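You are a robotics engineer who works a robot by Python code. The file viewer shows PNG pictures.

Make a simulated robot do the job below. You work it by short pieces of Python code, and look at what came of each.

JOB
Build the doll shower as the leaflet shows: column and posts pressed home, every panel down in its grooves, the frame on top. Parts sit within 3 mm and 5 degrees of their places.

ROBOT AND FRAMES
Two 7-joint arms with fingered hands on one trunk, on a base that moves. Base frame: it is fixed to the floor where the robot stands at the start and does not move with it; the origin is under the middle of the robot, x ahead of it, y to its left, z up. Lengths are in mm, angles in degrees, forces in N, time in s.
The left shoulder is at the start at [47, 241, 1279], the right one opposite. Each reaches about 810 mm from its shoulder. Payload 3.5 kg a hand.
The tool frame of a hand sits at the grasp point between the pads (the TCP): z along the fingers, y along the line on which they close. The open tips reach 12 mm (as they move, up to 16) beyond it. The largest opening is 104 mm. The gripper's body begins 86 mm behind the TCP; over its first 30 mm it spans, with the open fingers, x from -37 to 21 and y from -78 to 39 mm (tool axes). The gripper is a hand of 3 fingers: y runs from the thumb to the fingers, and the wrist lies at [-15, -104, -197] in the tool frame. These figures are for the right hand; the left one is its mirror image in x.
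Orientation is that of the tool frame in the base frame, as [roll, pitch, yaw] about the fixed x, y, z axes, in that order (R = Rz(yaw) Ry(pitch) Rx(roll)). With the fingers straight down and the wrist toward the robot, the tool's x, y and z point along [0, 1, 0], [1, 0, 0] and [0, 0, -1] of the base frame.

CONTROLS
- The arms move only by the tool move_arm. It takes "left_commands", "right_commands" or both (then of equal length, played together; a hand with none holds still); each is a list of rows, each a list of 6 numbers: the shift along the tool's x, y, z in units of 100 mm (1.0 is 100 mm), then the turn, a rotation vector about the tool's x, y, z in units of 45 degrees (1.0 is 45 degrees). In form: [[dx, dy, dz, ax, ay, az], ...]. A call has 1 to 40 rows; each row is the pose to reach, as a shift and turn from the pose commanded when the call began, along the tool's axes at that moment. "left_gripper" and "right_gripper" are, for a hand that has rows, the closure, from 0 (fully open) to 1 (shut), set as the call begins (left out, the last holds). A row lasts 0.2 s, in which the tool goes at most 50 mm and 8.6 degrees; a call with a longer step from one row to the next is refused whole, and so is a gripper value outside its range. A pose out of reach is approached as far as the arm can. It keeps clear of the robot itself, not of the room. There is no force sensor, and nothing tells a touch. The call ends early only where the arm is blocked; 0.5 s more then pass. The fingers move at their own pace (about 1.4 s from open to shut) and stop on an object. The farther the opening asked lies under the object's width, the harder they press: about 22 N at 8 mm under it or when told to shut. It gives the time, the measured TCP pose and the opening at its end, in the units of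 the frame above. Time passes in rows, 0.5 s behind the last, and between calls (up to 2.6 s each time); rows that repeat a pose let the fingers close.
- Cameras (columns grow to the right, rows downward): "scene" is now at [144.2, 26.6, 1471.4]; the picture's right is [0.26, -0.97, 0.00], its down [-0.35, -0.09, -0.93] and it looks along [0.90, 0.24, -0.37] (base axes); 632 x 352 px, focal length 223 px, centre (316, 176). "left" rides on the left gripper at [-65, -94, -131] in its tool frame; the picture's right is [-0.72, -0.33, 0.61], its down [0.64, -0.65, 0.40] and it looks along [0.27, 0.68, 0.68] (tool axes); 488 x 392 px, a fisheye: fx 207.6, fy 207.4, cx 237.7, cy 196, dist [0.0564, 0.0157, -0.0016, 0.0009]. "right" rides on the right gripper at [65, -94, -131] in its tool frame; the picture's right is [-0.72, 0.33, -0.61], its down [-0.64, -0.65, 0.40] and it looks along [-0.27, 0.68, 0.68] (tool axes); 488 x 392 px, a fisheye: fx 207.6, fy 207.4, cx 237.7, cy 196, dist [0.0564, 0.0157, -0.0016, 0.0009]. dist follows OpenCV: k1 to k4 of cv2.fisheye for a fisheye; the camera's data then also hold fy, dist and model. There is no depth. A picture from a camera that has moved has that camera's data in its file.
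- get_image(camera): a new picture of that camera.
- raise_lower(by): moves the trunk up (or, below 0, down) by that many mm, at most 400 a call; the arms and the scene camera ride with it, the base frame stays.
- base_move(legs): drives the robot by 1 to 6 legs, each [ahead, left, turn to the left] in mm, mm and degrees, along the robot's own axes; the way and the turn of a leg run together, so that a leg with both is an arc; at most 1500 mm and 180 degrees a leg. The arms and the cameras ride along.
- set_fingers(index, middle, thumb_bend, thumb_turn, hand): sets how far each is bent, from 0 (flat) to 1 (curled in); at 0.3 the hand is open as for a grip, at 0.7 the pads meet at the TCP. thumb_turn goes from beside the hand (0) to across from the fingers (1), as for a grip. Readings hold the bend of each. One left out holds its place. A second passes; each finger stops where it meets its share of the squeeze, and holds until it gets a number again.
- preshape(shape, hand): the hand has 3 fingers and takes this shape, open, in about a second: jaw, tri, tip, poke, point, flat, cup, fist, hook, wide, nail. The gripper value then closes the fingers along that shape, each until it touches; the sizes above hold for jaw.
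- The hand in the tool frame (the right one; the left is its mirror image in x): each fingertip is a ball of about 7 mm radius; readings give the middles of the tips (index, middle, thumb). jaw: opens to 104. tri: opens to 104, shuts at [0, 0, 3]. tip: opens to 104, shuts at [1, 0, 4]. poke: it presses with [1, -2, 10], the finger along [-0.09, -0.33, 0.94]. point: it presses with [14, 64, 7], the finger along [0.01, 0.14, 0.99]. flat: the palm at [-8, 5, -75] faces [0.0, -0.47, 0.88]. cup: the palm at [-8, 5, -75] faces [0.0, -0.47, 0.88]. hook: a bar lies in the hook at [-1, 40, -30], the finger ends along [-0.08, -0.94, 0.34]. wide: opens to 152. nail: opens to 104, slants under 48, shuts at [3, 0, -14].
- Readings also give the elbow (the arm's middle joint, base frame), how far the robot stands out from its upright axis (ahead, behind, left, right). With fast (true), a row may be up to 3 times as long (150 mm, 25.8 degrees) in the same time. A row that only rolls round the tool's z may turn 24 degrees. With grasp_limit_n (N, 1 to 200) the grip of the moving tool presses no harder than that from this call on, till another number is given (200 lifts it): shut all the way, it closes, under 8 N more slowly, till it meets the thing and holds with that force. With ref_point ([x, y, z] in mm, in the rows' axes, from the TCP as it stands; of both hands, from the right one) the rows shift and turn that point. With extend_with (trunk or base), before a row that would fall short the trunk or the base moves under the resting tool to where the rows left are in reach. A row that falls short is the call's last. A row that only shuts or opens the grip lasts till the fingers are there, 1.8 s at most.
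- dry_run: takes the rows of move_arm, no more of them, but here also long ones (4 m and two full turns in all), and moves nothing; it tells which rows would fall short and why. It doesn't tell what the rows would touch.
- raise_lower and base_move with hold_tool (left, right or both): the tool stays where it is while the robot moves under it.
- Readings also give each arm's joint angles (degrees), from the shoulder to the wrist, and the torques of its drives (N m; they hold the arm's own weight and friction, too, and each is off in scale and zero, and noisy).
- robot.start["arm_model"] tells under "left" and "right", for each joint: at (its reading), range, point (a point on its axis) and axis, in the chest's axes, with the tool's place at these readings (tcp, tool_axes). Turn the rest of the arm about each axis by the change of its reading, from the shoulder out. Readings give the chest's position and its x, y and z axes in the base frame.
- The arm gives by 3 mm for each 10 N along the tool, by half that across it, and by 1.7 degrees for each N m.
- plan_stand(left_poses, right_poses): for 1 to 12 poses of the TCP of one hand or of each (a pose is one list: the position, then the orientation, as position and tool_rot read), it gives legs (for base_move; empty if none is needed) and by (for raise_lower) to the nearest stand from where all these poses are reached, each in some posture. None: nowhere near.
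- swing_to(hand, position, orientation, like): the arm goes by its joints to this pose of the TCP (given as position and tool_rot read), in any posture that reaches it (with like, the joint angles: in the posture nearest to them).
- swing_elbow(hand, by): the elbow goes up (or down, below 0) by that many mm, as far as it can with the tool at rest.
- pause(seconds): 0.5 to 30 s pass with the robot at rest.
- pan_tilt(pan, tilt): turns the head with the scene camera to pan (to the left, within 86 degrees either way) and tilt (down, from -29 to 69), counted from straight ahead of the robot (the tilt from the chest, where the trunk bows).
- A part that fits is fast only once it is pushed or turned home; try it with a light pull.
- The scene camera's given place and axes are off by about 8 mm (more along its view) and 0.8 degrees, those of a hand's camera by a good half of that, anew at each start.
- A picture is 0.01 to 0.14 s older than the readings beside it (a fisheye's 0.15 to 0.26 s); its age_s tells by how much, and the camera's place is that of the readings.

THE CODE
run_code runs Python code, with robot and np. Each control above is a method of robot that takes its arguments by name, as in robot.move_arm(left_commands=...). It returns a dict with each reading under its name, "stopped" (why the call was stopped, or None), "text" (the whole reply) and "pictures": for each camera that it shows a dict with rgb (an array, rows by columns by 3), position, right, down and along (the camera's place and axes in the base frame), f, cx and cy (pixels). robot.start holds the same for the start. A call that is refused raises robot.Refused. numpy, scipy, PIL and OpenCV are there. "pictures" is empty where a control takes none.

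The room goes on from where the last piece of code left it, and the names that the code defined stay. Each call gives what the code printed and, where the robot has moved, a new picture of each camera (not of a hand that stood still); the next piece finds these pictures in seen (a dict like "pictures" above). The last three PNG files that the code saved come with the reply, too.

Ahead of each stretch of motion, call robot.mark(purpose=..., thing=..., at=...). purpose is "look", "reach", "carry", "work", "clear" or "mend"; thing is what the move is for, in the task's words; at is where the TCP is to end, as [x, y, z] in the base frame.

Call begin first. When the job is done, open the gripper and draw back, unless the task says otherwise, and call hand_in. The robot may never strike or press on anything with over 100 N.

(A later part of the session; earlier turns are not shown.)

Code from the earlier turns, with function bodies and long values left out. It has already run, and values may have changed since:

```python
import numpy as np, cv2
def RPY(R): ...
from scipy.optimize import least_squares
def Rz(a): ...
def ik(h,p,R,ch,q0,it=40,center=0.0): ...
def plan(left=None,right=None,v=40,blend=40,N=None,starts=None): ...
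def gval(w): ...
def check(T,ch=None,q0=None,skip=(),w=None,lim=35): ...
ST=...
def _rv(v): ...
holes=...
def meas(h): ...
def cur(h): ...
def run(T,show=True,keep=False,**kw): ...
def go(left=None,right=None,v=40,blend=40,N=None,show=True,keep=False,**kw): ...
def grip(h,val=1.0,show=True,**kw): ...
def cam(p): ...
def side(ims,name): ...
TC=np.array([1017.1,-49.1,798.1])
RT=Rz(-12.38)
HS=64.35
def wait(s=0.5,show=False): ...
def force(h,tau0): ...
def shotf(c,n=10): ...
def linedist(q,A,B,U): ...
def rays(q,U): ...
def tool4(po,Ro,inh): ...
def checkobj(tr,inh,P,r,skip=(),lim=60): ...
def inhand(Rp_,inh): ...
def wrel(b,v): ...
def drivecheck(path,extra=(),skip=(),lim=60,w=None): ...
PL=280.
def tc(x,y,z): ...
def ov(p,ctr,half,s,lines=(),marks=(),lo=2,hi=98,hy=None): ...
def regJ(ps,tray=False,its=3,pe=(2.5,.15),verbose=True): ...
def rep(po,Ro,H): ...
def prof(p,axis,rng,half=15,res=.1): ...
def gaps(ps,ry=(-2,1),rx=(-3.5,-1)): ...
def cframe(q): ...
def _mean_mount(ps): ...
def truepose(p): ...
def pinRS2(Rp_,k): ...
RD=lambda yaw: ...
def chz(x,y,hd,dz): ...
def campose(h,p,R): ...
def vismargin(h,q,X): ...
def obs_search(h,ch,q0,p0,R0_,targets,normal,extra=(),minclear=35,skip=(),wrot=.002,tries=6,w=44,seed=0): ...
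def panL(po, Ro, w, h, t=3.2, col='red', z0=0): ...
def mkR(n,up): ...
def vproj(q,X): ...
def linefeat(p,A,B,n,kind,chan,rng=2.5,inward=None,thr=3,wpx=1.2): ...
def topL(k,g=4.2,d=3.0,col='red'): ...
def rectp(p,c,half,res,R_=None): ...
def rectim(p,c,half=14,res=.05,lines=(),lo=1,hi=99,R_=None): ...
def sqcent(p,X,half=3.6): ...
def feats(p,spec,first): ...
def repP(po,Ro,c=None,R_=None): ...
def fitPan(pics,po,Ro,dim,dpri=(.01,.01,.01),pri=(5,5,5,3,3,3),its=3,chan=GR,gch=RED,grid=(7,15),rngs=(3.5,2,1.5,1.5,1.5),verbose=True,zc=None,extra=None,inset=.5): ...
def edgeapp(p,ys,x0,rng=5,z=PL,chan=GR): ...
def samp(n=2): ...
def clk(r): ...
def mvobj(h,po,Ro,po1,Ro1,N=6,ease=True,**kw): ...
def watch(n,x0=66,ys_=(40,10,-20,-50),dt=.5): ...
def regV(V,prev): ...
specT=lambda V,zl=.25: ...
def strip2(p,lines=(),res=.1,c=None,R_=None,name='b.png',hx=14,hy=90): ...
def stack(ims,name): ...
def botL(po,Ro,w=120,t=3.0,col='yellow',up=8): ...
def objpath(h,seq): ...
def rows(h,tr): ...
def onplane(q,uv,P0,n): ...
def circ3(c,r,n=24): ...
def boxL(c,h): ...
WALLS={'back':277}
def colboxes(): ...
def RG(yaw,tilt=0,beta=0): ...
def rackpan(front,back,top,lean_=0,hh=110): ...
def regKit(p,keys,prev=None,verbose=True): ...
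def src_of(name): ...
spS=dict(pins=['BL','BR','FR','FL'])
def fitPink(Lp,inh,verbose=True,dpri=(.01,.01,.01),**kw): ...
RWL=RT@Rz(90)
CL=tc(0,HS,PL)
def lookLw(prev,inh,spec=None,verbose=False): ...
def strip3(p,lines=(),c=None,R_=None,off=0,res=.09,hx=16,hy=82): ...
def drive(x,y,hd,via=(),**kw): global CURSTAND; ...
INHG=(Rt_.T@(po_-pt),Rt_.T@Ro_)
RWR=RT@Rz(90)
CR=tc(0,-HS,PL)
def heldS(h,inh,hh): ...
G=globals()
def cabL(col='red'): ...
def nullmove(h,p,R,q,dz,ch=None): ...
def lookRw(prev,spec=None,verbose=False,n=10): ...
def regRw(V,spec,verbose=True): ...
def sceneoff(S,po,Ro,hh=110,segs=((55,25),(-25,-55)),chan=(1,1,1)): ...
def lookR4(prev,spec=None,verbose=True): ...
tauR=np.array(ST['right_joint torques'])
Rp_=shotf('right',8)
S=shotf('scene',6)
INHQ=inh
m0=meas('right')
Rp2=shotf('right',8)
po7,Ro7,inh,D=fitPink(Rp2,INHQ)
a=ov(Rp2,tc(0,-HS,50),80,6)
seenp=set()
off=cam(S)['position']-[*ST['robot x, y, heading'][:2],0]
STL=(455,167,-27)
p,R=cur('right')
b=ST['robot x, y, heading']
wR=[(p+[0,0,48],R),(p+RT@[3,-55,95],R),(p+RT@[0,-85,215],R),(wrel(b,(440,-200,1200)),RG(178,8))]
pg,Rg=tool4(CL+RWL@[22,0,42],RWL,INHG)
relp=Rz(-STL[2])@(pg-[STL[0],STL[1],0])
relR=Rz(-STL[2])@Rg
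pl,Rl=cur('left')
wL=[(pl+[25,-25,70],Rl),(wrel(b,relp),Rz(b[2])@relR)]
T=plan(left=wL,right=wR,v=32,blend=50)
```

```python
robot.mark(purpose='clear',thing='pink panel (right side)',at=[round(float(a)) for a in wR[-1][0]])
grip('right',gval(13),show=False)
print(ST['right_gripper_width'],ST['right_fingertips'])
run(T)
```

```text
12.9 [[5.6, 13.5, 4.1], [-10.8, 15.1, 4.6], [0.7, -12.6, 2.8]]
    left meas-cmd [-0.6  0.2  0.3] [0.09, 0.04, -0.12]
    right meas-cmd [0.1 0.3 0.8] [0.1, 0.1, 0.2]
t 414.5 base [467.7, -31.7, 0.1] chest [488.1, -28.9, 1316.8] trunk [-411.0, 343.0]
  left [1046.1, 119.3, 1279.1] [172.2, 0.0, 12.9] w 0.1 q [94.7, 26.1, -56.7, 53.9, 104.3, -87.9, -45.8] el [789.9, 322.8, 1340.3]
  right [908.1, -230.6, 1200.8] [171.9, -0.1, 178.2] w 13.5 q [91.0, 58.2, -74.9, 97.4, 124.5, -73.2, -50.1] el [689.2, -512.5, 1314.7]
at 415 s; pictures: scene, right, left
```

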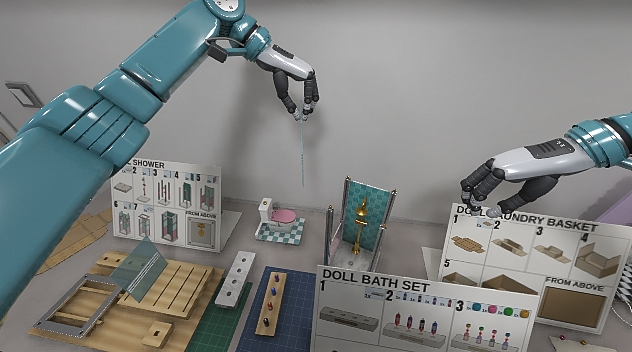

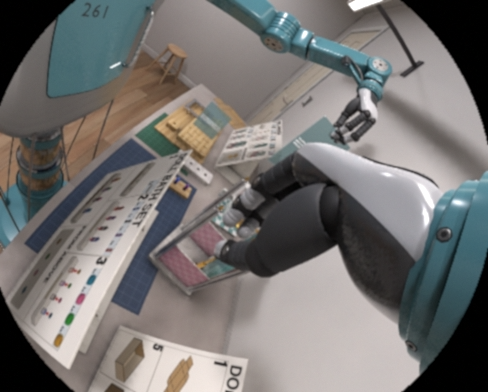

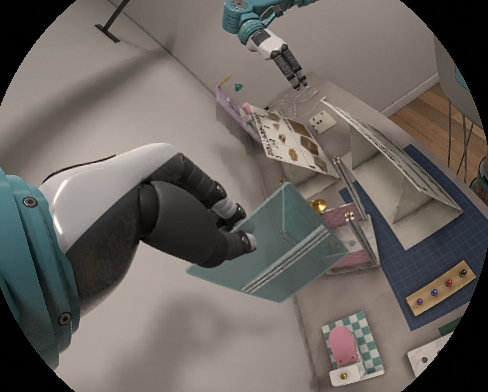

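```python
wait(1.0)
VG={c:shotf(c,10) for c in ('left','scene','right')}
for c in VG: VG[c]['E']=np.zeros(6)
VG['scene']['E']=S['E'].copy()
pg,Rg=inhand(VG['left'],INHG)
a=ov(VG['left'],(268,243),90,10,panL(pg,Rg,119.3,168,3,col='red'),hy=70); a.save('a.png')
a=ov(VG['left'],(268,243),90,10,hy=70); a.save('b.png')
```

```text
at 416 s; pictures: scene, a.png, b.png
```

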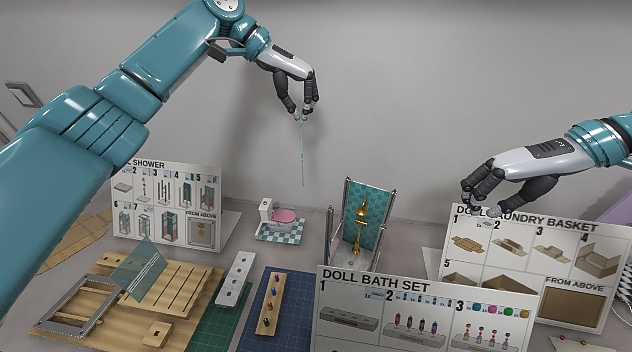

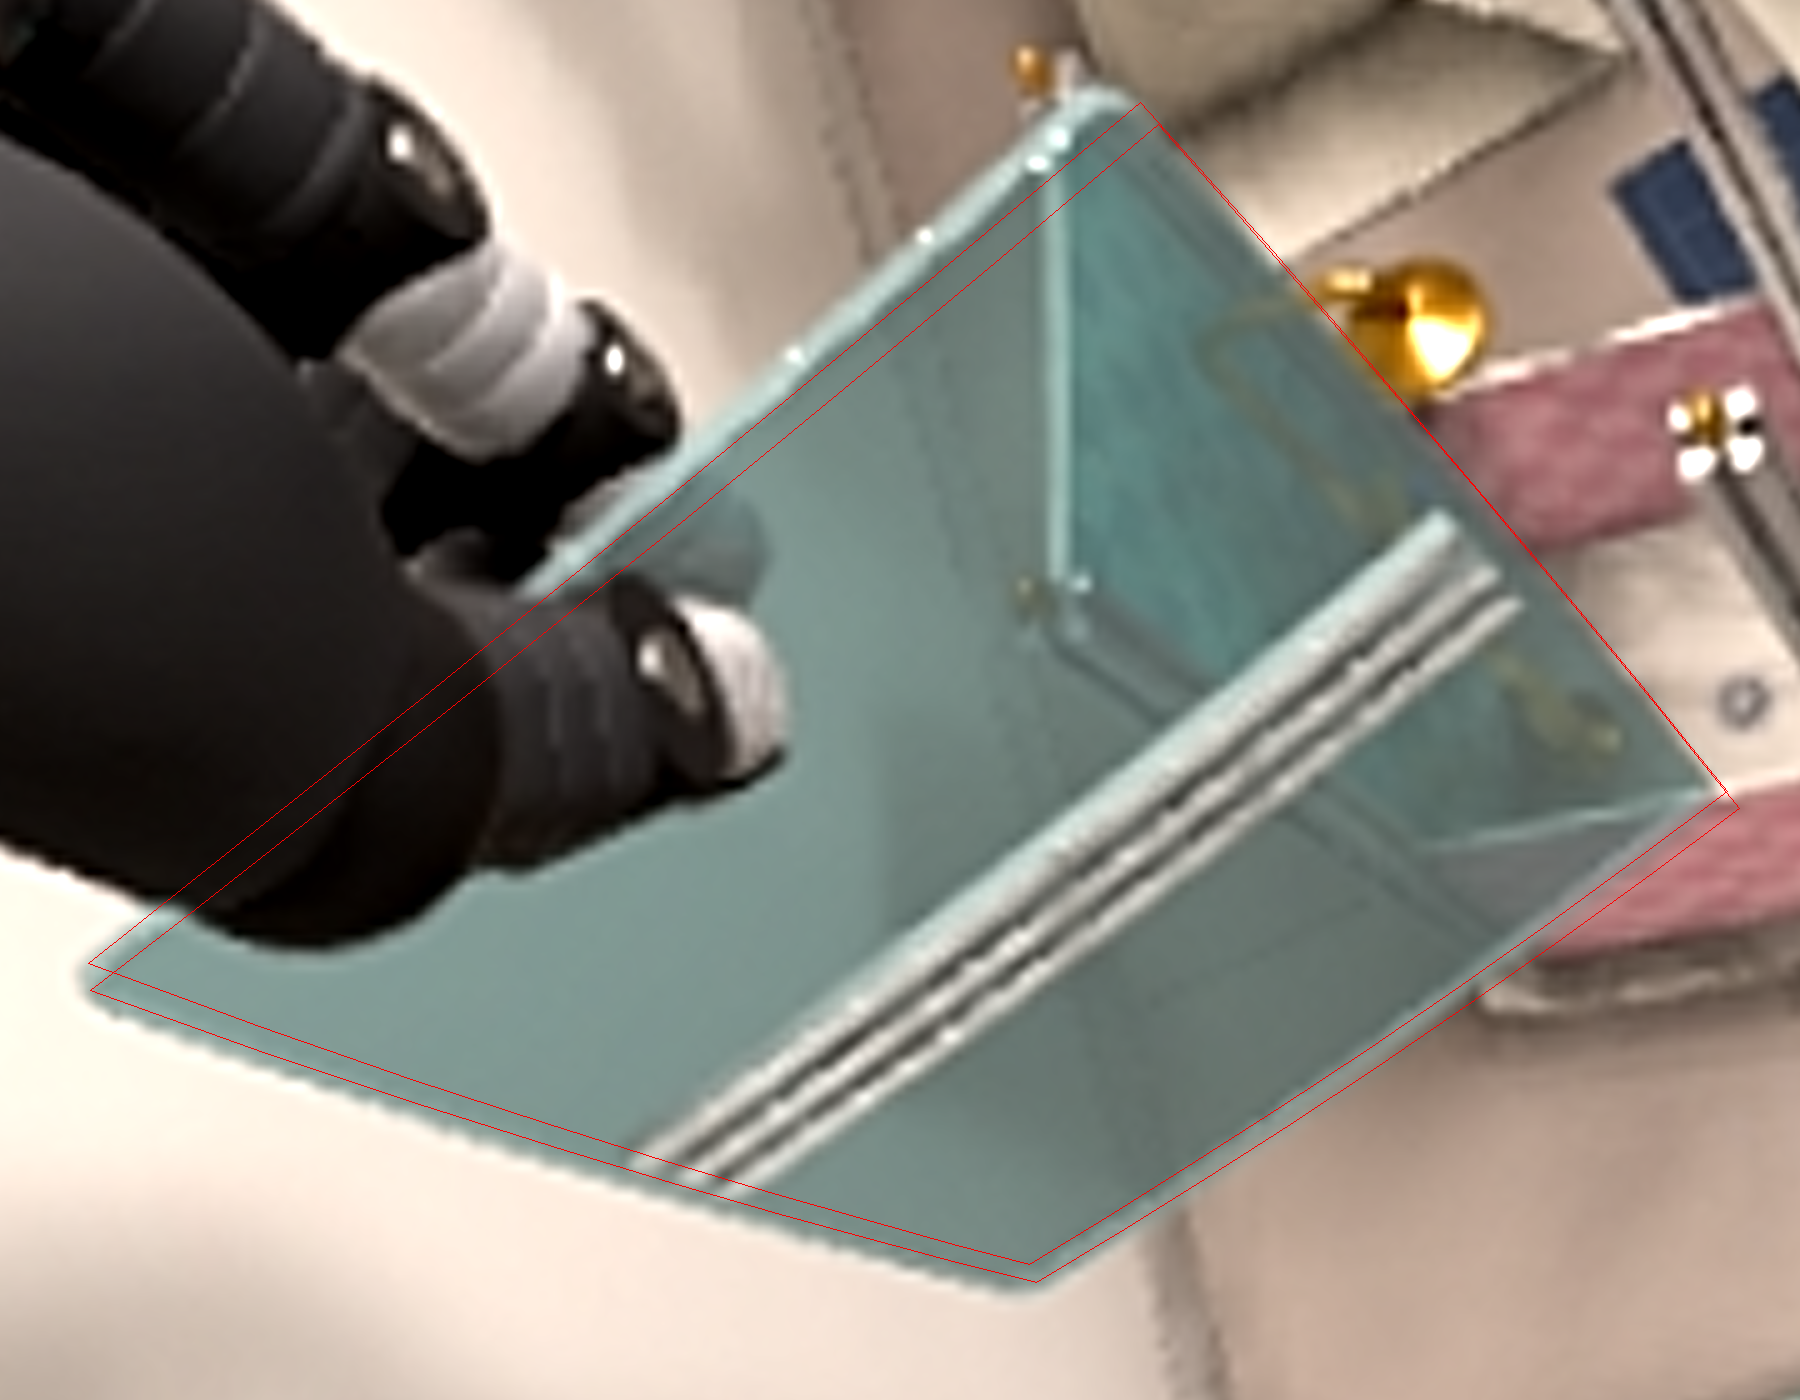

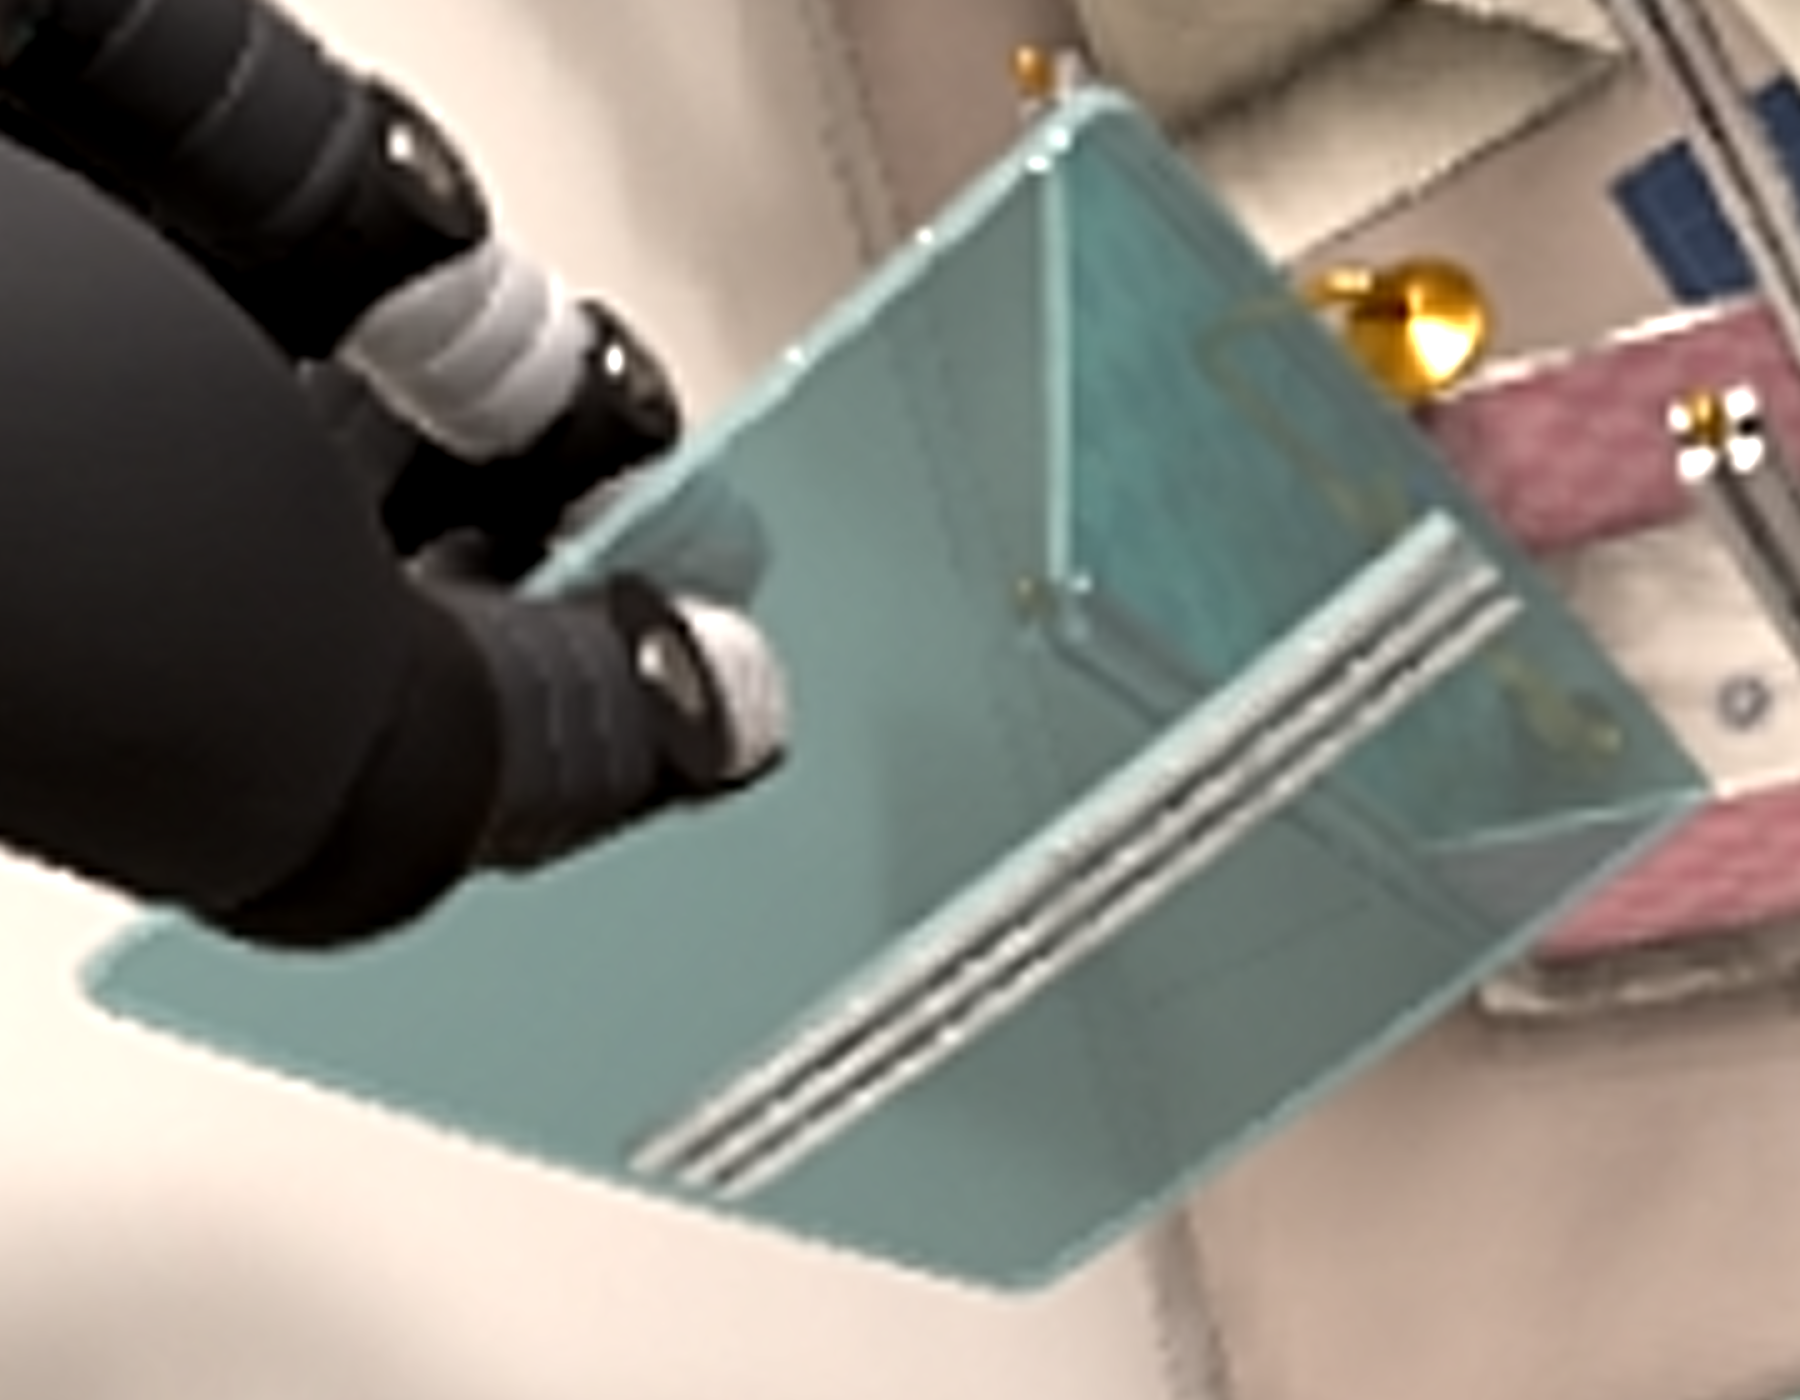

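```python
TL=(-1,.7,.3)
def fitGl(pics,po,Ro,dim=(119.3,168,3.),dpri=(.01,.01,.01),pri=(4,4,4,2,2,2),its=4,rngs=(3.5,2,1.5,1.5,1.5),verbose=True,zc=157,extra=None):
    def mk(x):
        Rn=Ro@_rv(np.radians(x[3:6])); return po+Ro@(x[:3]+[0,0,zc])-Rn@[0,0,zc],Rn,np.array(dim)+x[6:9]
    x=np.zeros(9); keepU={}
    for it in range(its):
        p_,R_,d_=mk(x); Ls=[]
        for p,o in pics:
            q=cam(p); cl=R_.T@(q['position']-p_); sd=np.sign(cl[0]); z0,z1=o.get('z',(.04,.96)); sg=o.get('sg',{'left':.3,'right':.45,'scene':.25}[p['cam']]); y0,y1=o.get('y',(-.9,.9))
            for k in o.get('edges','BLRT'):
                a,b,inw={'B':((y0,0),(y1,0),(0,0,1)),'T':((y0,1),(y1,1),(0,0,-1)),'L':((1,z0),(1,z1),(0,-1,0)),'R':((-1,z0),(-1,z1),(0,1,0))}[k]
                vis={'B':cl[2]<0,'T':cl[2]>d_[1],'L':cl[1]>d_[0]/2,'R':cl[1]<-d_[0]/2}[k]; s_=0 if o.get('ridge') else (-sd if vis else sd)
                w3=lambda a:p_+R_@np.array([s_*d_[2]/2,a[0]*d_[0]/2,a[1]*d_[1]])
                U=linefeat(p,w3(a),w3(b),o.get('n',20),'ridge' if o.get('ridge') else 'edge',o.get('chan',TL),rng=rngs[it],inward=None if o.get('ridge') else R_@np.array(inw,float),thr=o.get('thr',5),wpx=1.6)
                if len(U)>3: Ls.append((p['cam'][0]+k,q,s_,a,b,rays(q,U),sg)); keepU[p['cam'][0]+k]=U
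        def res(x,show=False):
            p_,R_,d_=mk(x); o=[]
            for nm,q,s_,a,b,d,sg in Ls:
                f=lambda a:p_+R_@np.array([s_*d_[2]/2,a[0]*d_[0]/2,a[1]*d_[1]]); r=linedist(q,f(a),f(b),d); o.append(r/(sg*np.sqrt(len(d)/4)))
                if show: print('%s%d:%.1f(%.1f)'%(nm,len(d),np.median(r),np.std(r)),end=' ')
            return np.concatenate(o+[x/np.array(list(pri)+list(dpri))]+([extra(*mk(x))] if extra else []))
        s=least_squares(res,x,loss='cauchy',f_scale=1.5); x=s.x
    if verbose: res(x,True); print('\nx',np.round(x,2).tolist(),'sd',np.round(np.sqrt(np.diag(np.linalg.pinv(s.jac.T@s.jac))),2).tolist())
    return mk(x)
def toinh(p,po,Ro):
    pt,Rt_=truepose(p); return (Rt_.T@(po-pt),Rt_.T@Ro)
spLg={'pins':['BR','FR','FL'],'holes':['D'],'sh':.6,'gro':[('FL',(0,1),20,260,14),('FR',(0,1),130,260,10)],'edges':{'L':(-60,0),'F':(-30,50)},'sq':[('FL',-1,1,.25),('FL',-1,-1,.25),('FL',1,1,.25)]}
regJ([(VG['left'],spLg),(VG['scene'],spS)])
pg,Rg=inhand(VG['left'],INHG)
pg1,Rg1,DG=fitGl([(VG['left'],{})],pg,Rg,dpri=(.3,3,.01),its=5,rngs=(5,3,2,1.5,1.5)); print(DG,toinh(VG['left'],pg1,Rg1)[0]); repP(pg1,Rg1,CL,RWL)
pg2,Rg2,DG=fitGl([(VG['left'],{}),(VG['scene'],dict(ridge=True,edges='L',thr=2))],pg1,Rg1,dim=DG,dpri=(.3,3,.01)); print(DG,toinh(VG['left'],pg2,Rg2)[0]); repP(pg2,Rg2,CL,RWL)
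a=ov(VG['left'],(268,243),90,7,panL(pg2,Rg2,*DG,col='red'),hy=70)
b=ov(VG['scene'],pg2+[0,0,85],15,10,panL(pg2,Rg2,*DG,col='red'),hy=50); c=ov(VG['scene'],pg2+[0,0,85],15,10,hy=50); side([a,b,c],'a.png')
```

```text
left E [0.96, 2.9, 2.37, 0.17, -0.03, -0.15] pts [[-0.0, 0.3], [0.0, -0.2], [0.1, 0.1], [0.1, 0.3], [0.2, -0.0], [-0.2, -0.0], [-0.2, 0.5]] lines [(14, -0.0), (10, -0.2), (9, -0.2), (22, -0.0)]
scene E [-0.44, 0.85, -0.24, -0.02, -0.01, 0.01] pts [[0.1, -0.1], [0.0, -0.0], [-0.1, 0.2], [-0.1, 0.0]] lines []
lB20:-0.0(0.1) lL20:-0.0(0.1) lR20:0.0(0.1) lT6:0.0(0.2) 
x [-1.01, -0.39, 1.9, -0.17, -0.37, 2.61, 0.02, -0.05, -0.0] sd [0.64, 0.3, 1.71, 0.18, 0.29, 0.4, 0.3, 1.65, 0.01]
[119.3 168.    3. ] [  0.8 -23.  155.1]
bottom mid [103.   11.6  41.2] rot [-0.05, -0.21, 29.51] corners + [73.7 63.3 41.1] - [132.3 -40.2  41.3]
lB20:-0.0(0.1) lL20:-0.0(0.1) lR20:0.0(0.1) lT6:0.0(0.2) sL20:0.0(0.1) 
x [-0.31, -0.05, 0.22, 0.03, -0.14, 0.11, 0.03, -0.59, 0.0] sd [0.36, 0.27, 1.09, 0.17, 0.22, 0.2, 0.29, 1.27, 0.01]
[119.3 167.4   3. ] [  0.8 -23.1 154.9]
bottom mid [103.   11.6  41.4] rot [0.02, -0.35, 29.62] corners + [73.6 63.4 41.3] - [132.4 -40.1  41.5]
at 416 s; pictures: a.png
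```

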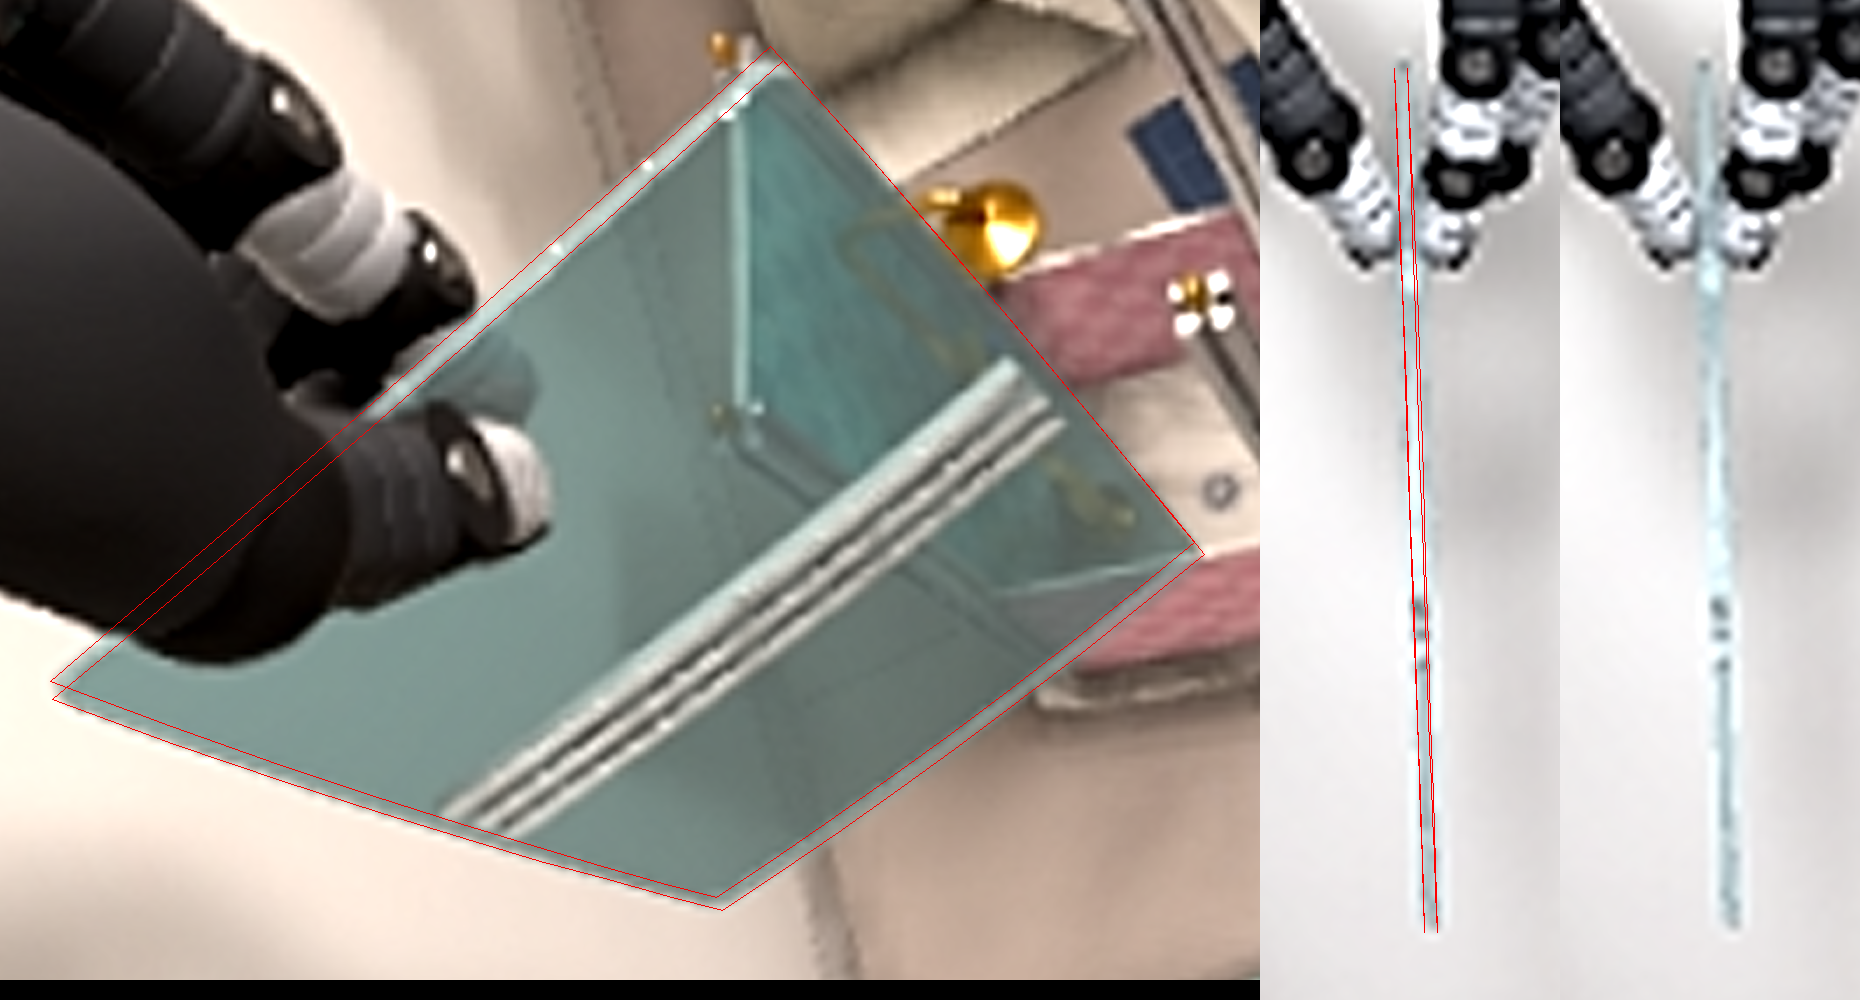

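```python
DG=np.array([119.3,167.3,3.]); INHG=toinh(VG['left'],pg2,Rg2)
drivecheck([STL],extra=heldS('left',INHG,168))
robot.mark(purpose='carry',thing='glass panel (left side)',at=[1040,42,1279])
drive(*STL)
wait(0.8)
V={c:shotf(c,10) for c in ('left','scene')}
for c in V: V[c]['E']=np.zeros(6)
pg,Rg=inhand(V['left'],INHG); repP(pg,Rg,CL,RWL); print(RT.T@(cam(V['scene'])['position']-TC))
a=ov(V['left'],tc(0,HS,PL),70,7,cabL()+panL(pg,Rg,*DG,col='yellow'))
b=ov(V['scene'],tc(0,20,PL),50,9,cabL()+panL(pg,Rg,*DG,col='yellow'),hy=55)
side([a,b],'a.png')
```

```text
drive {'pBL': (33, 'lheld', [455.0, 167.0]), 'pFL': (30, 'lheld', [455.0, 167.0]), 'wback': (55, 'lheld', [455.0, 167.0])}
t 417.6 base [454.8, 174.5, -26.5] chest [473.1, 161.8, 1318.9] trunk [-412.0, 342.0]
  left [1037.7, 44.0, 1278.2] [172.2, 0.0, -13.8] w 0.1 q [94.7, 26.2, -56.7, 53.9, 104.3, -87.9, -45.8] el [900.2, 340.0, 1341.4]
  right [758.7, -206.6, 1201.1] [172.0, 0.0, 151.4] w 13.5 q [91.0, 58.2, -74.9, 97.3, 124.6, -73.2, -50.1] el [438.3, -359.5, 1317.4]
bottom mid [29.   3.3 43.7] rot [-0.07, -0.71, 2.98] corners + [25.9 62.8 43.6] - [ 32.1 -56.1  43.8]
[-465.5   65.9  679.8]
at 418 s; pictures: scene, right, left, a.png
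```

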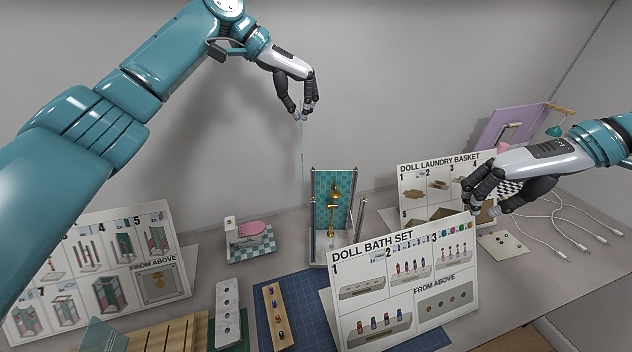

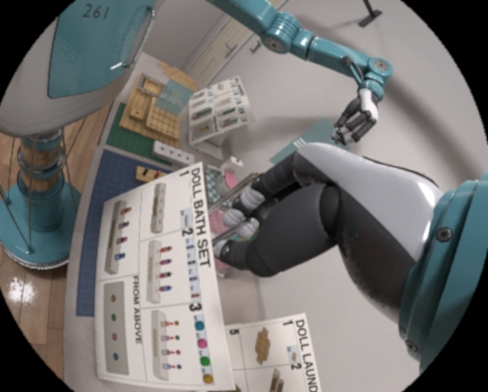

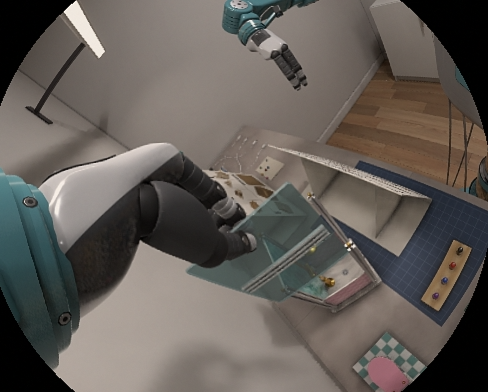

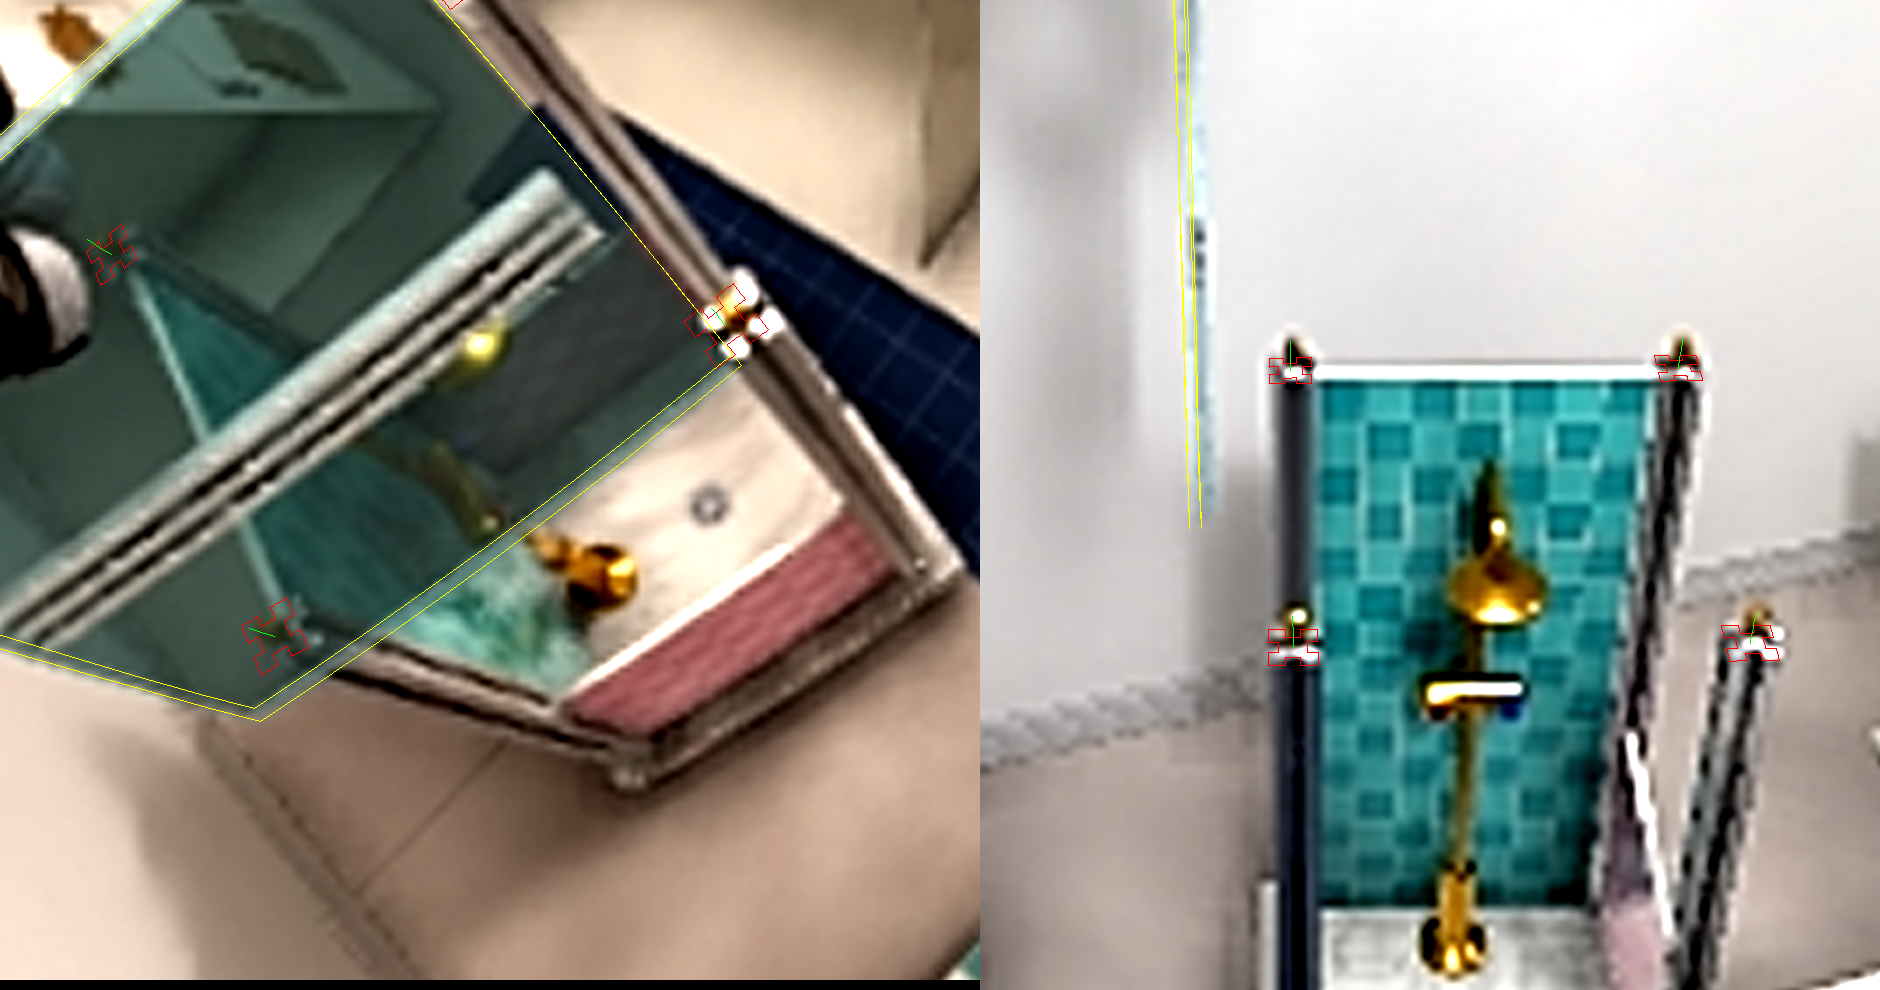

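```python
spG0={'pins':['FL'],'holes':['D'],'sh':.6,'gro':[('FL',(0,1),20,250,14),('BL',(0,1),20,250,14),('FR',(0,1),130,250,10)],'edges':{'L':(-60,55)}}
regJ([(V['left'],spG0),(V['scene'],spS)],verbose=False)
spG1=dict(spG0); spG1['sq']=[('FL',-1,1,.25),('FL',-1,-1,.25),('FL',1,1,.3)]
for it in range(2): regJ([(V['left'],spG1),(V['scene'],spS)],verbose=it==1)
pg,Rg=inhand(V['left'],INHG)
pg1,Rg1,_=fitGl([(V['left'],{})],pg,Rg,dim=DG,pri=(1,1,1,1,1,1)); repP(pg1,Rg1,CL,RWL)
pg2,Rg2,_=fitGl([(V['left'],{}),(V['scene'],dict(ridge=True,edges='L',thr=2))],pg1,Rg1,dim=DG,pri=(1,1,1,1,1,1)); repP(pg2,Rg2,CL,RWL)
print(toinh(V['left'],pg2,Rg2)[0],INHG[0])
a=ov(V['left'],tc(0,HS,PL),70,7,cabL()+panL(pg2,Rg2,*DG,col='yellow'))
b=ov(V['scene'],tc(0,20,PL),50,9,cabL()+panL(pg2,Rg2,*DG,col='yellow'),hy=55)
side([a,b],'a.png')
```

```text
left E [0.55, 3.59, 1.12, 0.44, -0.45, 0.09] pts [[0.1, -0.1], [0.5, 0.6], [0.2, -0.0], [0.1, 0.1], [-0.1, 0.3]] lines [(14, -0.2), (14, 0.4), (10, -0.2), (22, -0.3)]
scene E [-0.51, 0.78, -0.69, -0.01, -0.02, 0.0] pts [[-0.3, -0.3], [0.2, -0.3], [-0.1, 0.4], [0.1, 0.2]] lines []
lB15:-0.0(0.2) lL13:-0.1(0.3) lR20:0.0(0.1) lT6:0.0(0.1) 
x [0.06, -0.15, 0.18, -0.08, -0.08, -0.14, -0.0, 0.0, 0.0] sd [0.42, 0.19, 0.53, 0.16, 0.13, 0.28, 0.01, 0.01, 0.01]
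bottom mid [27.9 -0.1 42.5] rot [-0.37, -0.21, 2.72] corners + [25.  59.3 42.1] - [ 30.7 -59.6  42.9]
lB15:0.2(0.3) lL13:-0.0(0.2) lR20:-0.0(0.2) lT6:-0.0(0.2) sL20:0.1(0.1) 
x [-0.71, -0.04, -0.93, -0.01, -0.12, 0.47, 0.0, 0.0, 0.0] sd [0.27, 0.2, 0.33, 0.16, 0.12, 0.18, 0.01, 0.01, 0.01]
bottom mid [27.5 -0.2 41.6] rot [-0.38, -0.33, 3.2] corners + [24.2 59.2 41.1] - [ 30.8 -59.6  42. ]
[  1.2 -23.1 155.6] [  0.8 -23.1 154.9]
at 418 s; pictures: a.png
```

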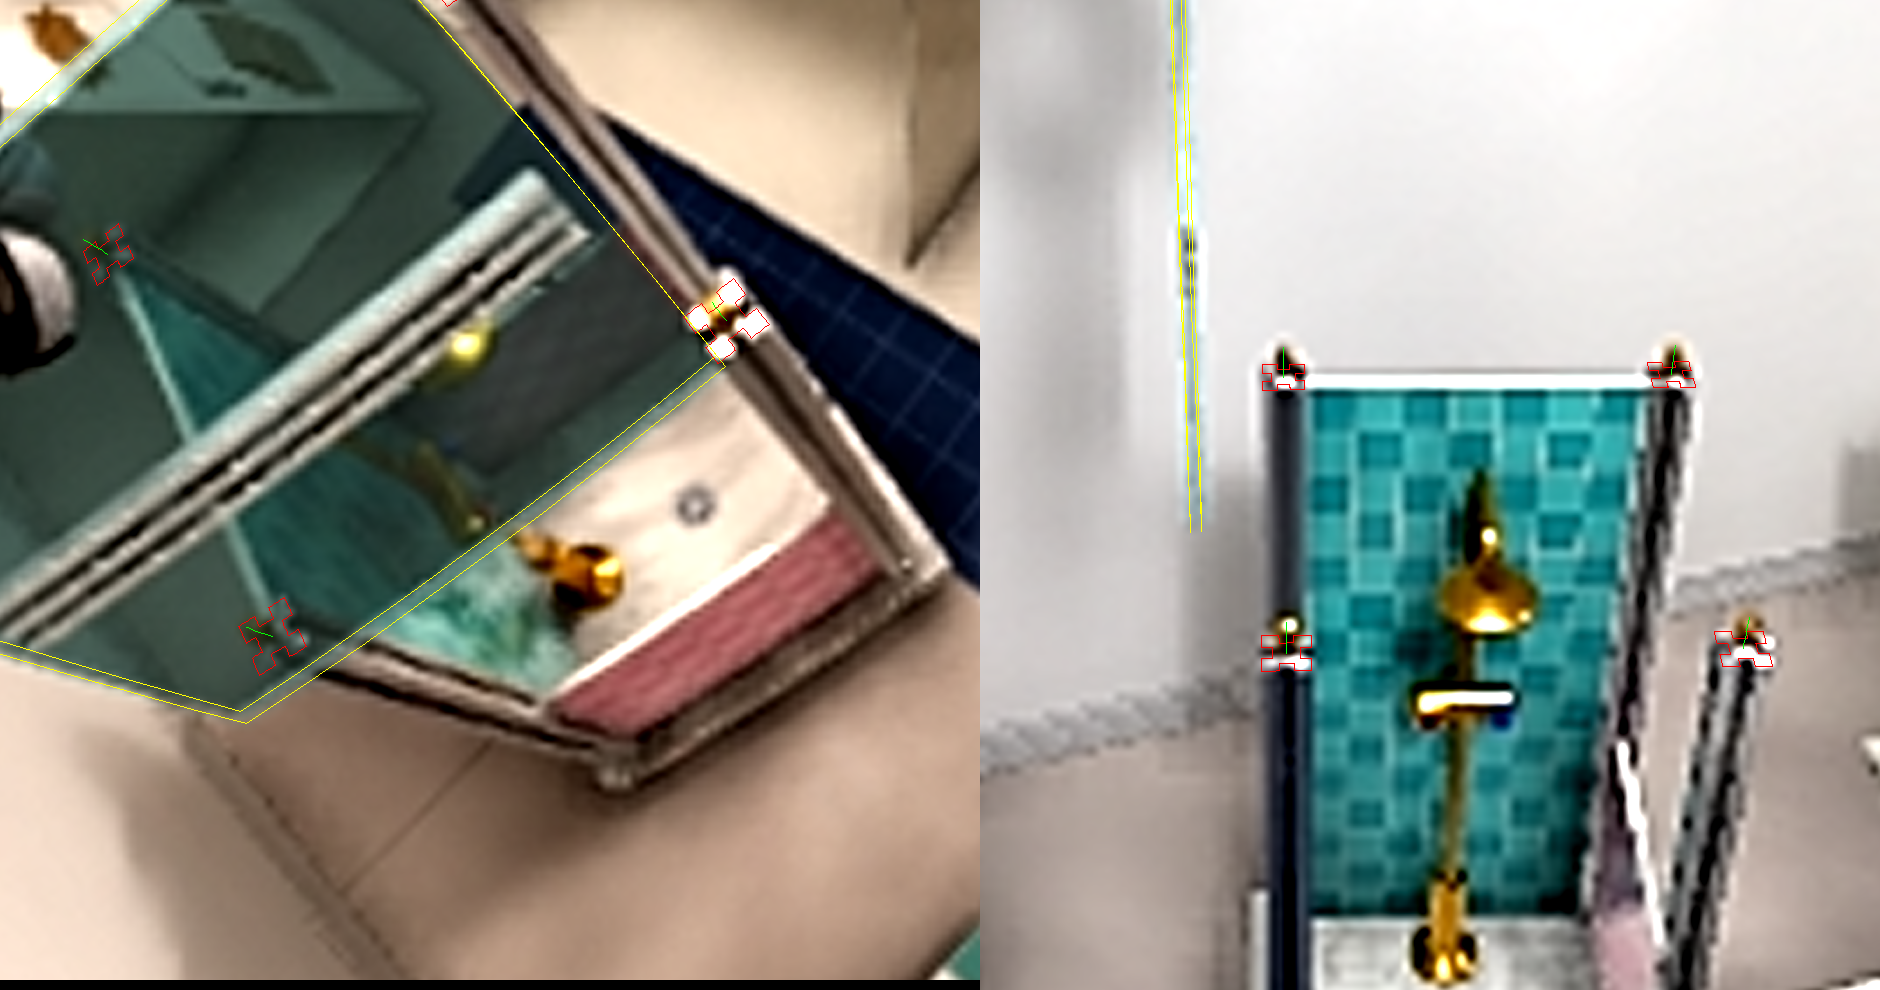

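```python
INHG=toinh(V['left'],pg2,Rg2)
Rg_=RWL@_rv(np.radians([.8,0,0]))
robot.mark(purpose='carry',thing='glass panel (left side)',at=[round(float(a)) for a in tool4(CL+[0,0,17],Rg_,INHG)[0]])
mvobj('left',pg2,Rg2,CL+[0,0,17],Rg_,N=7)
wait(1.0)
def lookG(prev,spec,sspec=dict(pins=['BR','FR','FL']),verbose=True,ed='BLRT',use_scene=True):
    V={c:shotf(c,10) for c in ('left','scene')}
    for c in V: V[c]['E']=prev[c]['E'].copy()
    for it in range(2): regJ([(V['left'],spec),(V['scene'],sspec)],verbose=verbose and it==1)
    pg,Rg=inhand(V['left'],INHG)
    p1,R1,_=fitGl([(V['left'],dict(edges=ed))],pg,Rg,dim=DG,pri=(.5,.7,.5,1,1,.4),rngs=(2,1.5,1.5,1.5),verbose=verbose); repP(p1,R1,CL,RWL)
    if use_scene:
        p1,R1,_=fitGl([(V['left'],dict(edges=ed)),(V['scene'],dict(ridge=True,edges='L',thr=2,z=(.6,.96)))],pg,Rg,dim=DG,pri=(.5,.7,.5,1,1,.4),rngs=(2,1.5,1.5,1.5),verbose=verbose); repP(p1,R1,CL,RWL)
    L=cabL()+botL(p1,R1,119.3)
    side([ov(V['left'],holes['FL']+[0,0,PL+5],16,20,L),ov(V['left'],holes['BL']+[0,0,PL+5],16,20,L),ov(V['scene'],holes['FL']+[0,0,PL+40],16,20,cabL()+botL(p1,R1,119.3,up=160),hy=25)],'a.png')
    side([ov(V['left'],holes['FL']+[0,0,PL+5],16,20),ov(V['left'],holes['BL']+[0,0,PL+5],16,20),ov(V['scene'],holes['FL']+[0,0,PL+40],16,20,hy=25,hi=100)],'b.png')
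    return V,p1,R1
spG2={'pins':['FL'],'holes':['D'],'sh':.6,'gro':[('FL',(0,1),20,250,14),('BL',(0,1),20,265,14),('FR',(0,1),130,250,10)],'edges':{'L':(-60,55)},'sq':[('FL',-1,1,.25),('FL',-1,-1,.25),('FL',1,1,.3)]}
V1,pg,Rg=lookG(V,spG2)
```

```text
left E [0.57, 2.25, 0.61, 0.4, -0.33, 0.08] pts [[-0.1, 0.0], [0.3, 0.6], [0.2, -0.0], [-0.1, -0.0], [0.1, 0.3]] lines [(14, -0.1), (14, 0.3), (10, -0.4), (22, -0.3)]
scene E [-0.45, 0.92, -0.35, -0.02, -0.01, 0.0] pts [[0.1, -0.5], [-0.1, 0.3], [-0.0, 0.2]] lines []
lB13:0.0(0.3) lL20:0.0(0.2) lR20:-0.0(0.2) lT6:-0.0(0.2) 
x [0.19, 0.07, 0.17, -0.06, -0.1, -0.13, 0.0, 0.0, 0.0] sd [0.31, 0.22, 0.38, 0.16, 0.12, 0.24, 0.01, 0.01, 0.01]
bottom mid [ 0.6  0.8 18.9] rot [0.91, 0.04, 0.13] corners + [ 0.4 60.3 19.9] - [  0.7 -58.7  18. ]
lB15:0.1(0.4) lL20:-0.0(0.2) lR20:-0.0(0.3) lT6:0.0(0.2) sL20:0.1(0.1) 
x [-0.31, 0.1, -0.5, -0.08, -0.22, 0.29, 0.0, -0.0, 0.0] sd [0.23, 0.22, 0.3, 0.17, 0.12, 0.19, 0.01, 0.01, 0.01]
bottom mid [ 0.4  0.8 18.2] rot [0.89, -0.07, 0.55] corners + [-0.2 60.3 19.2] - [  0.9 -58.7  17.3]
at 421 s; pictures: scene, left, a.png, b.png
```

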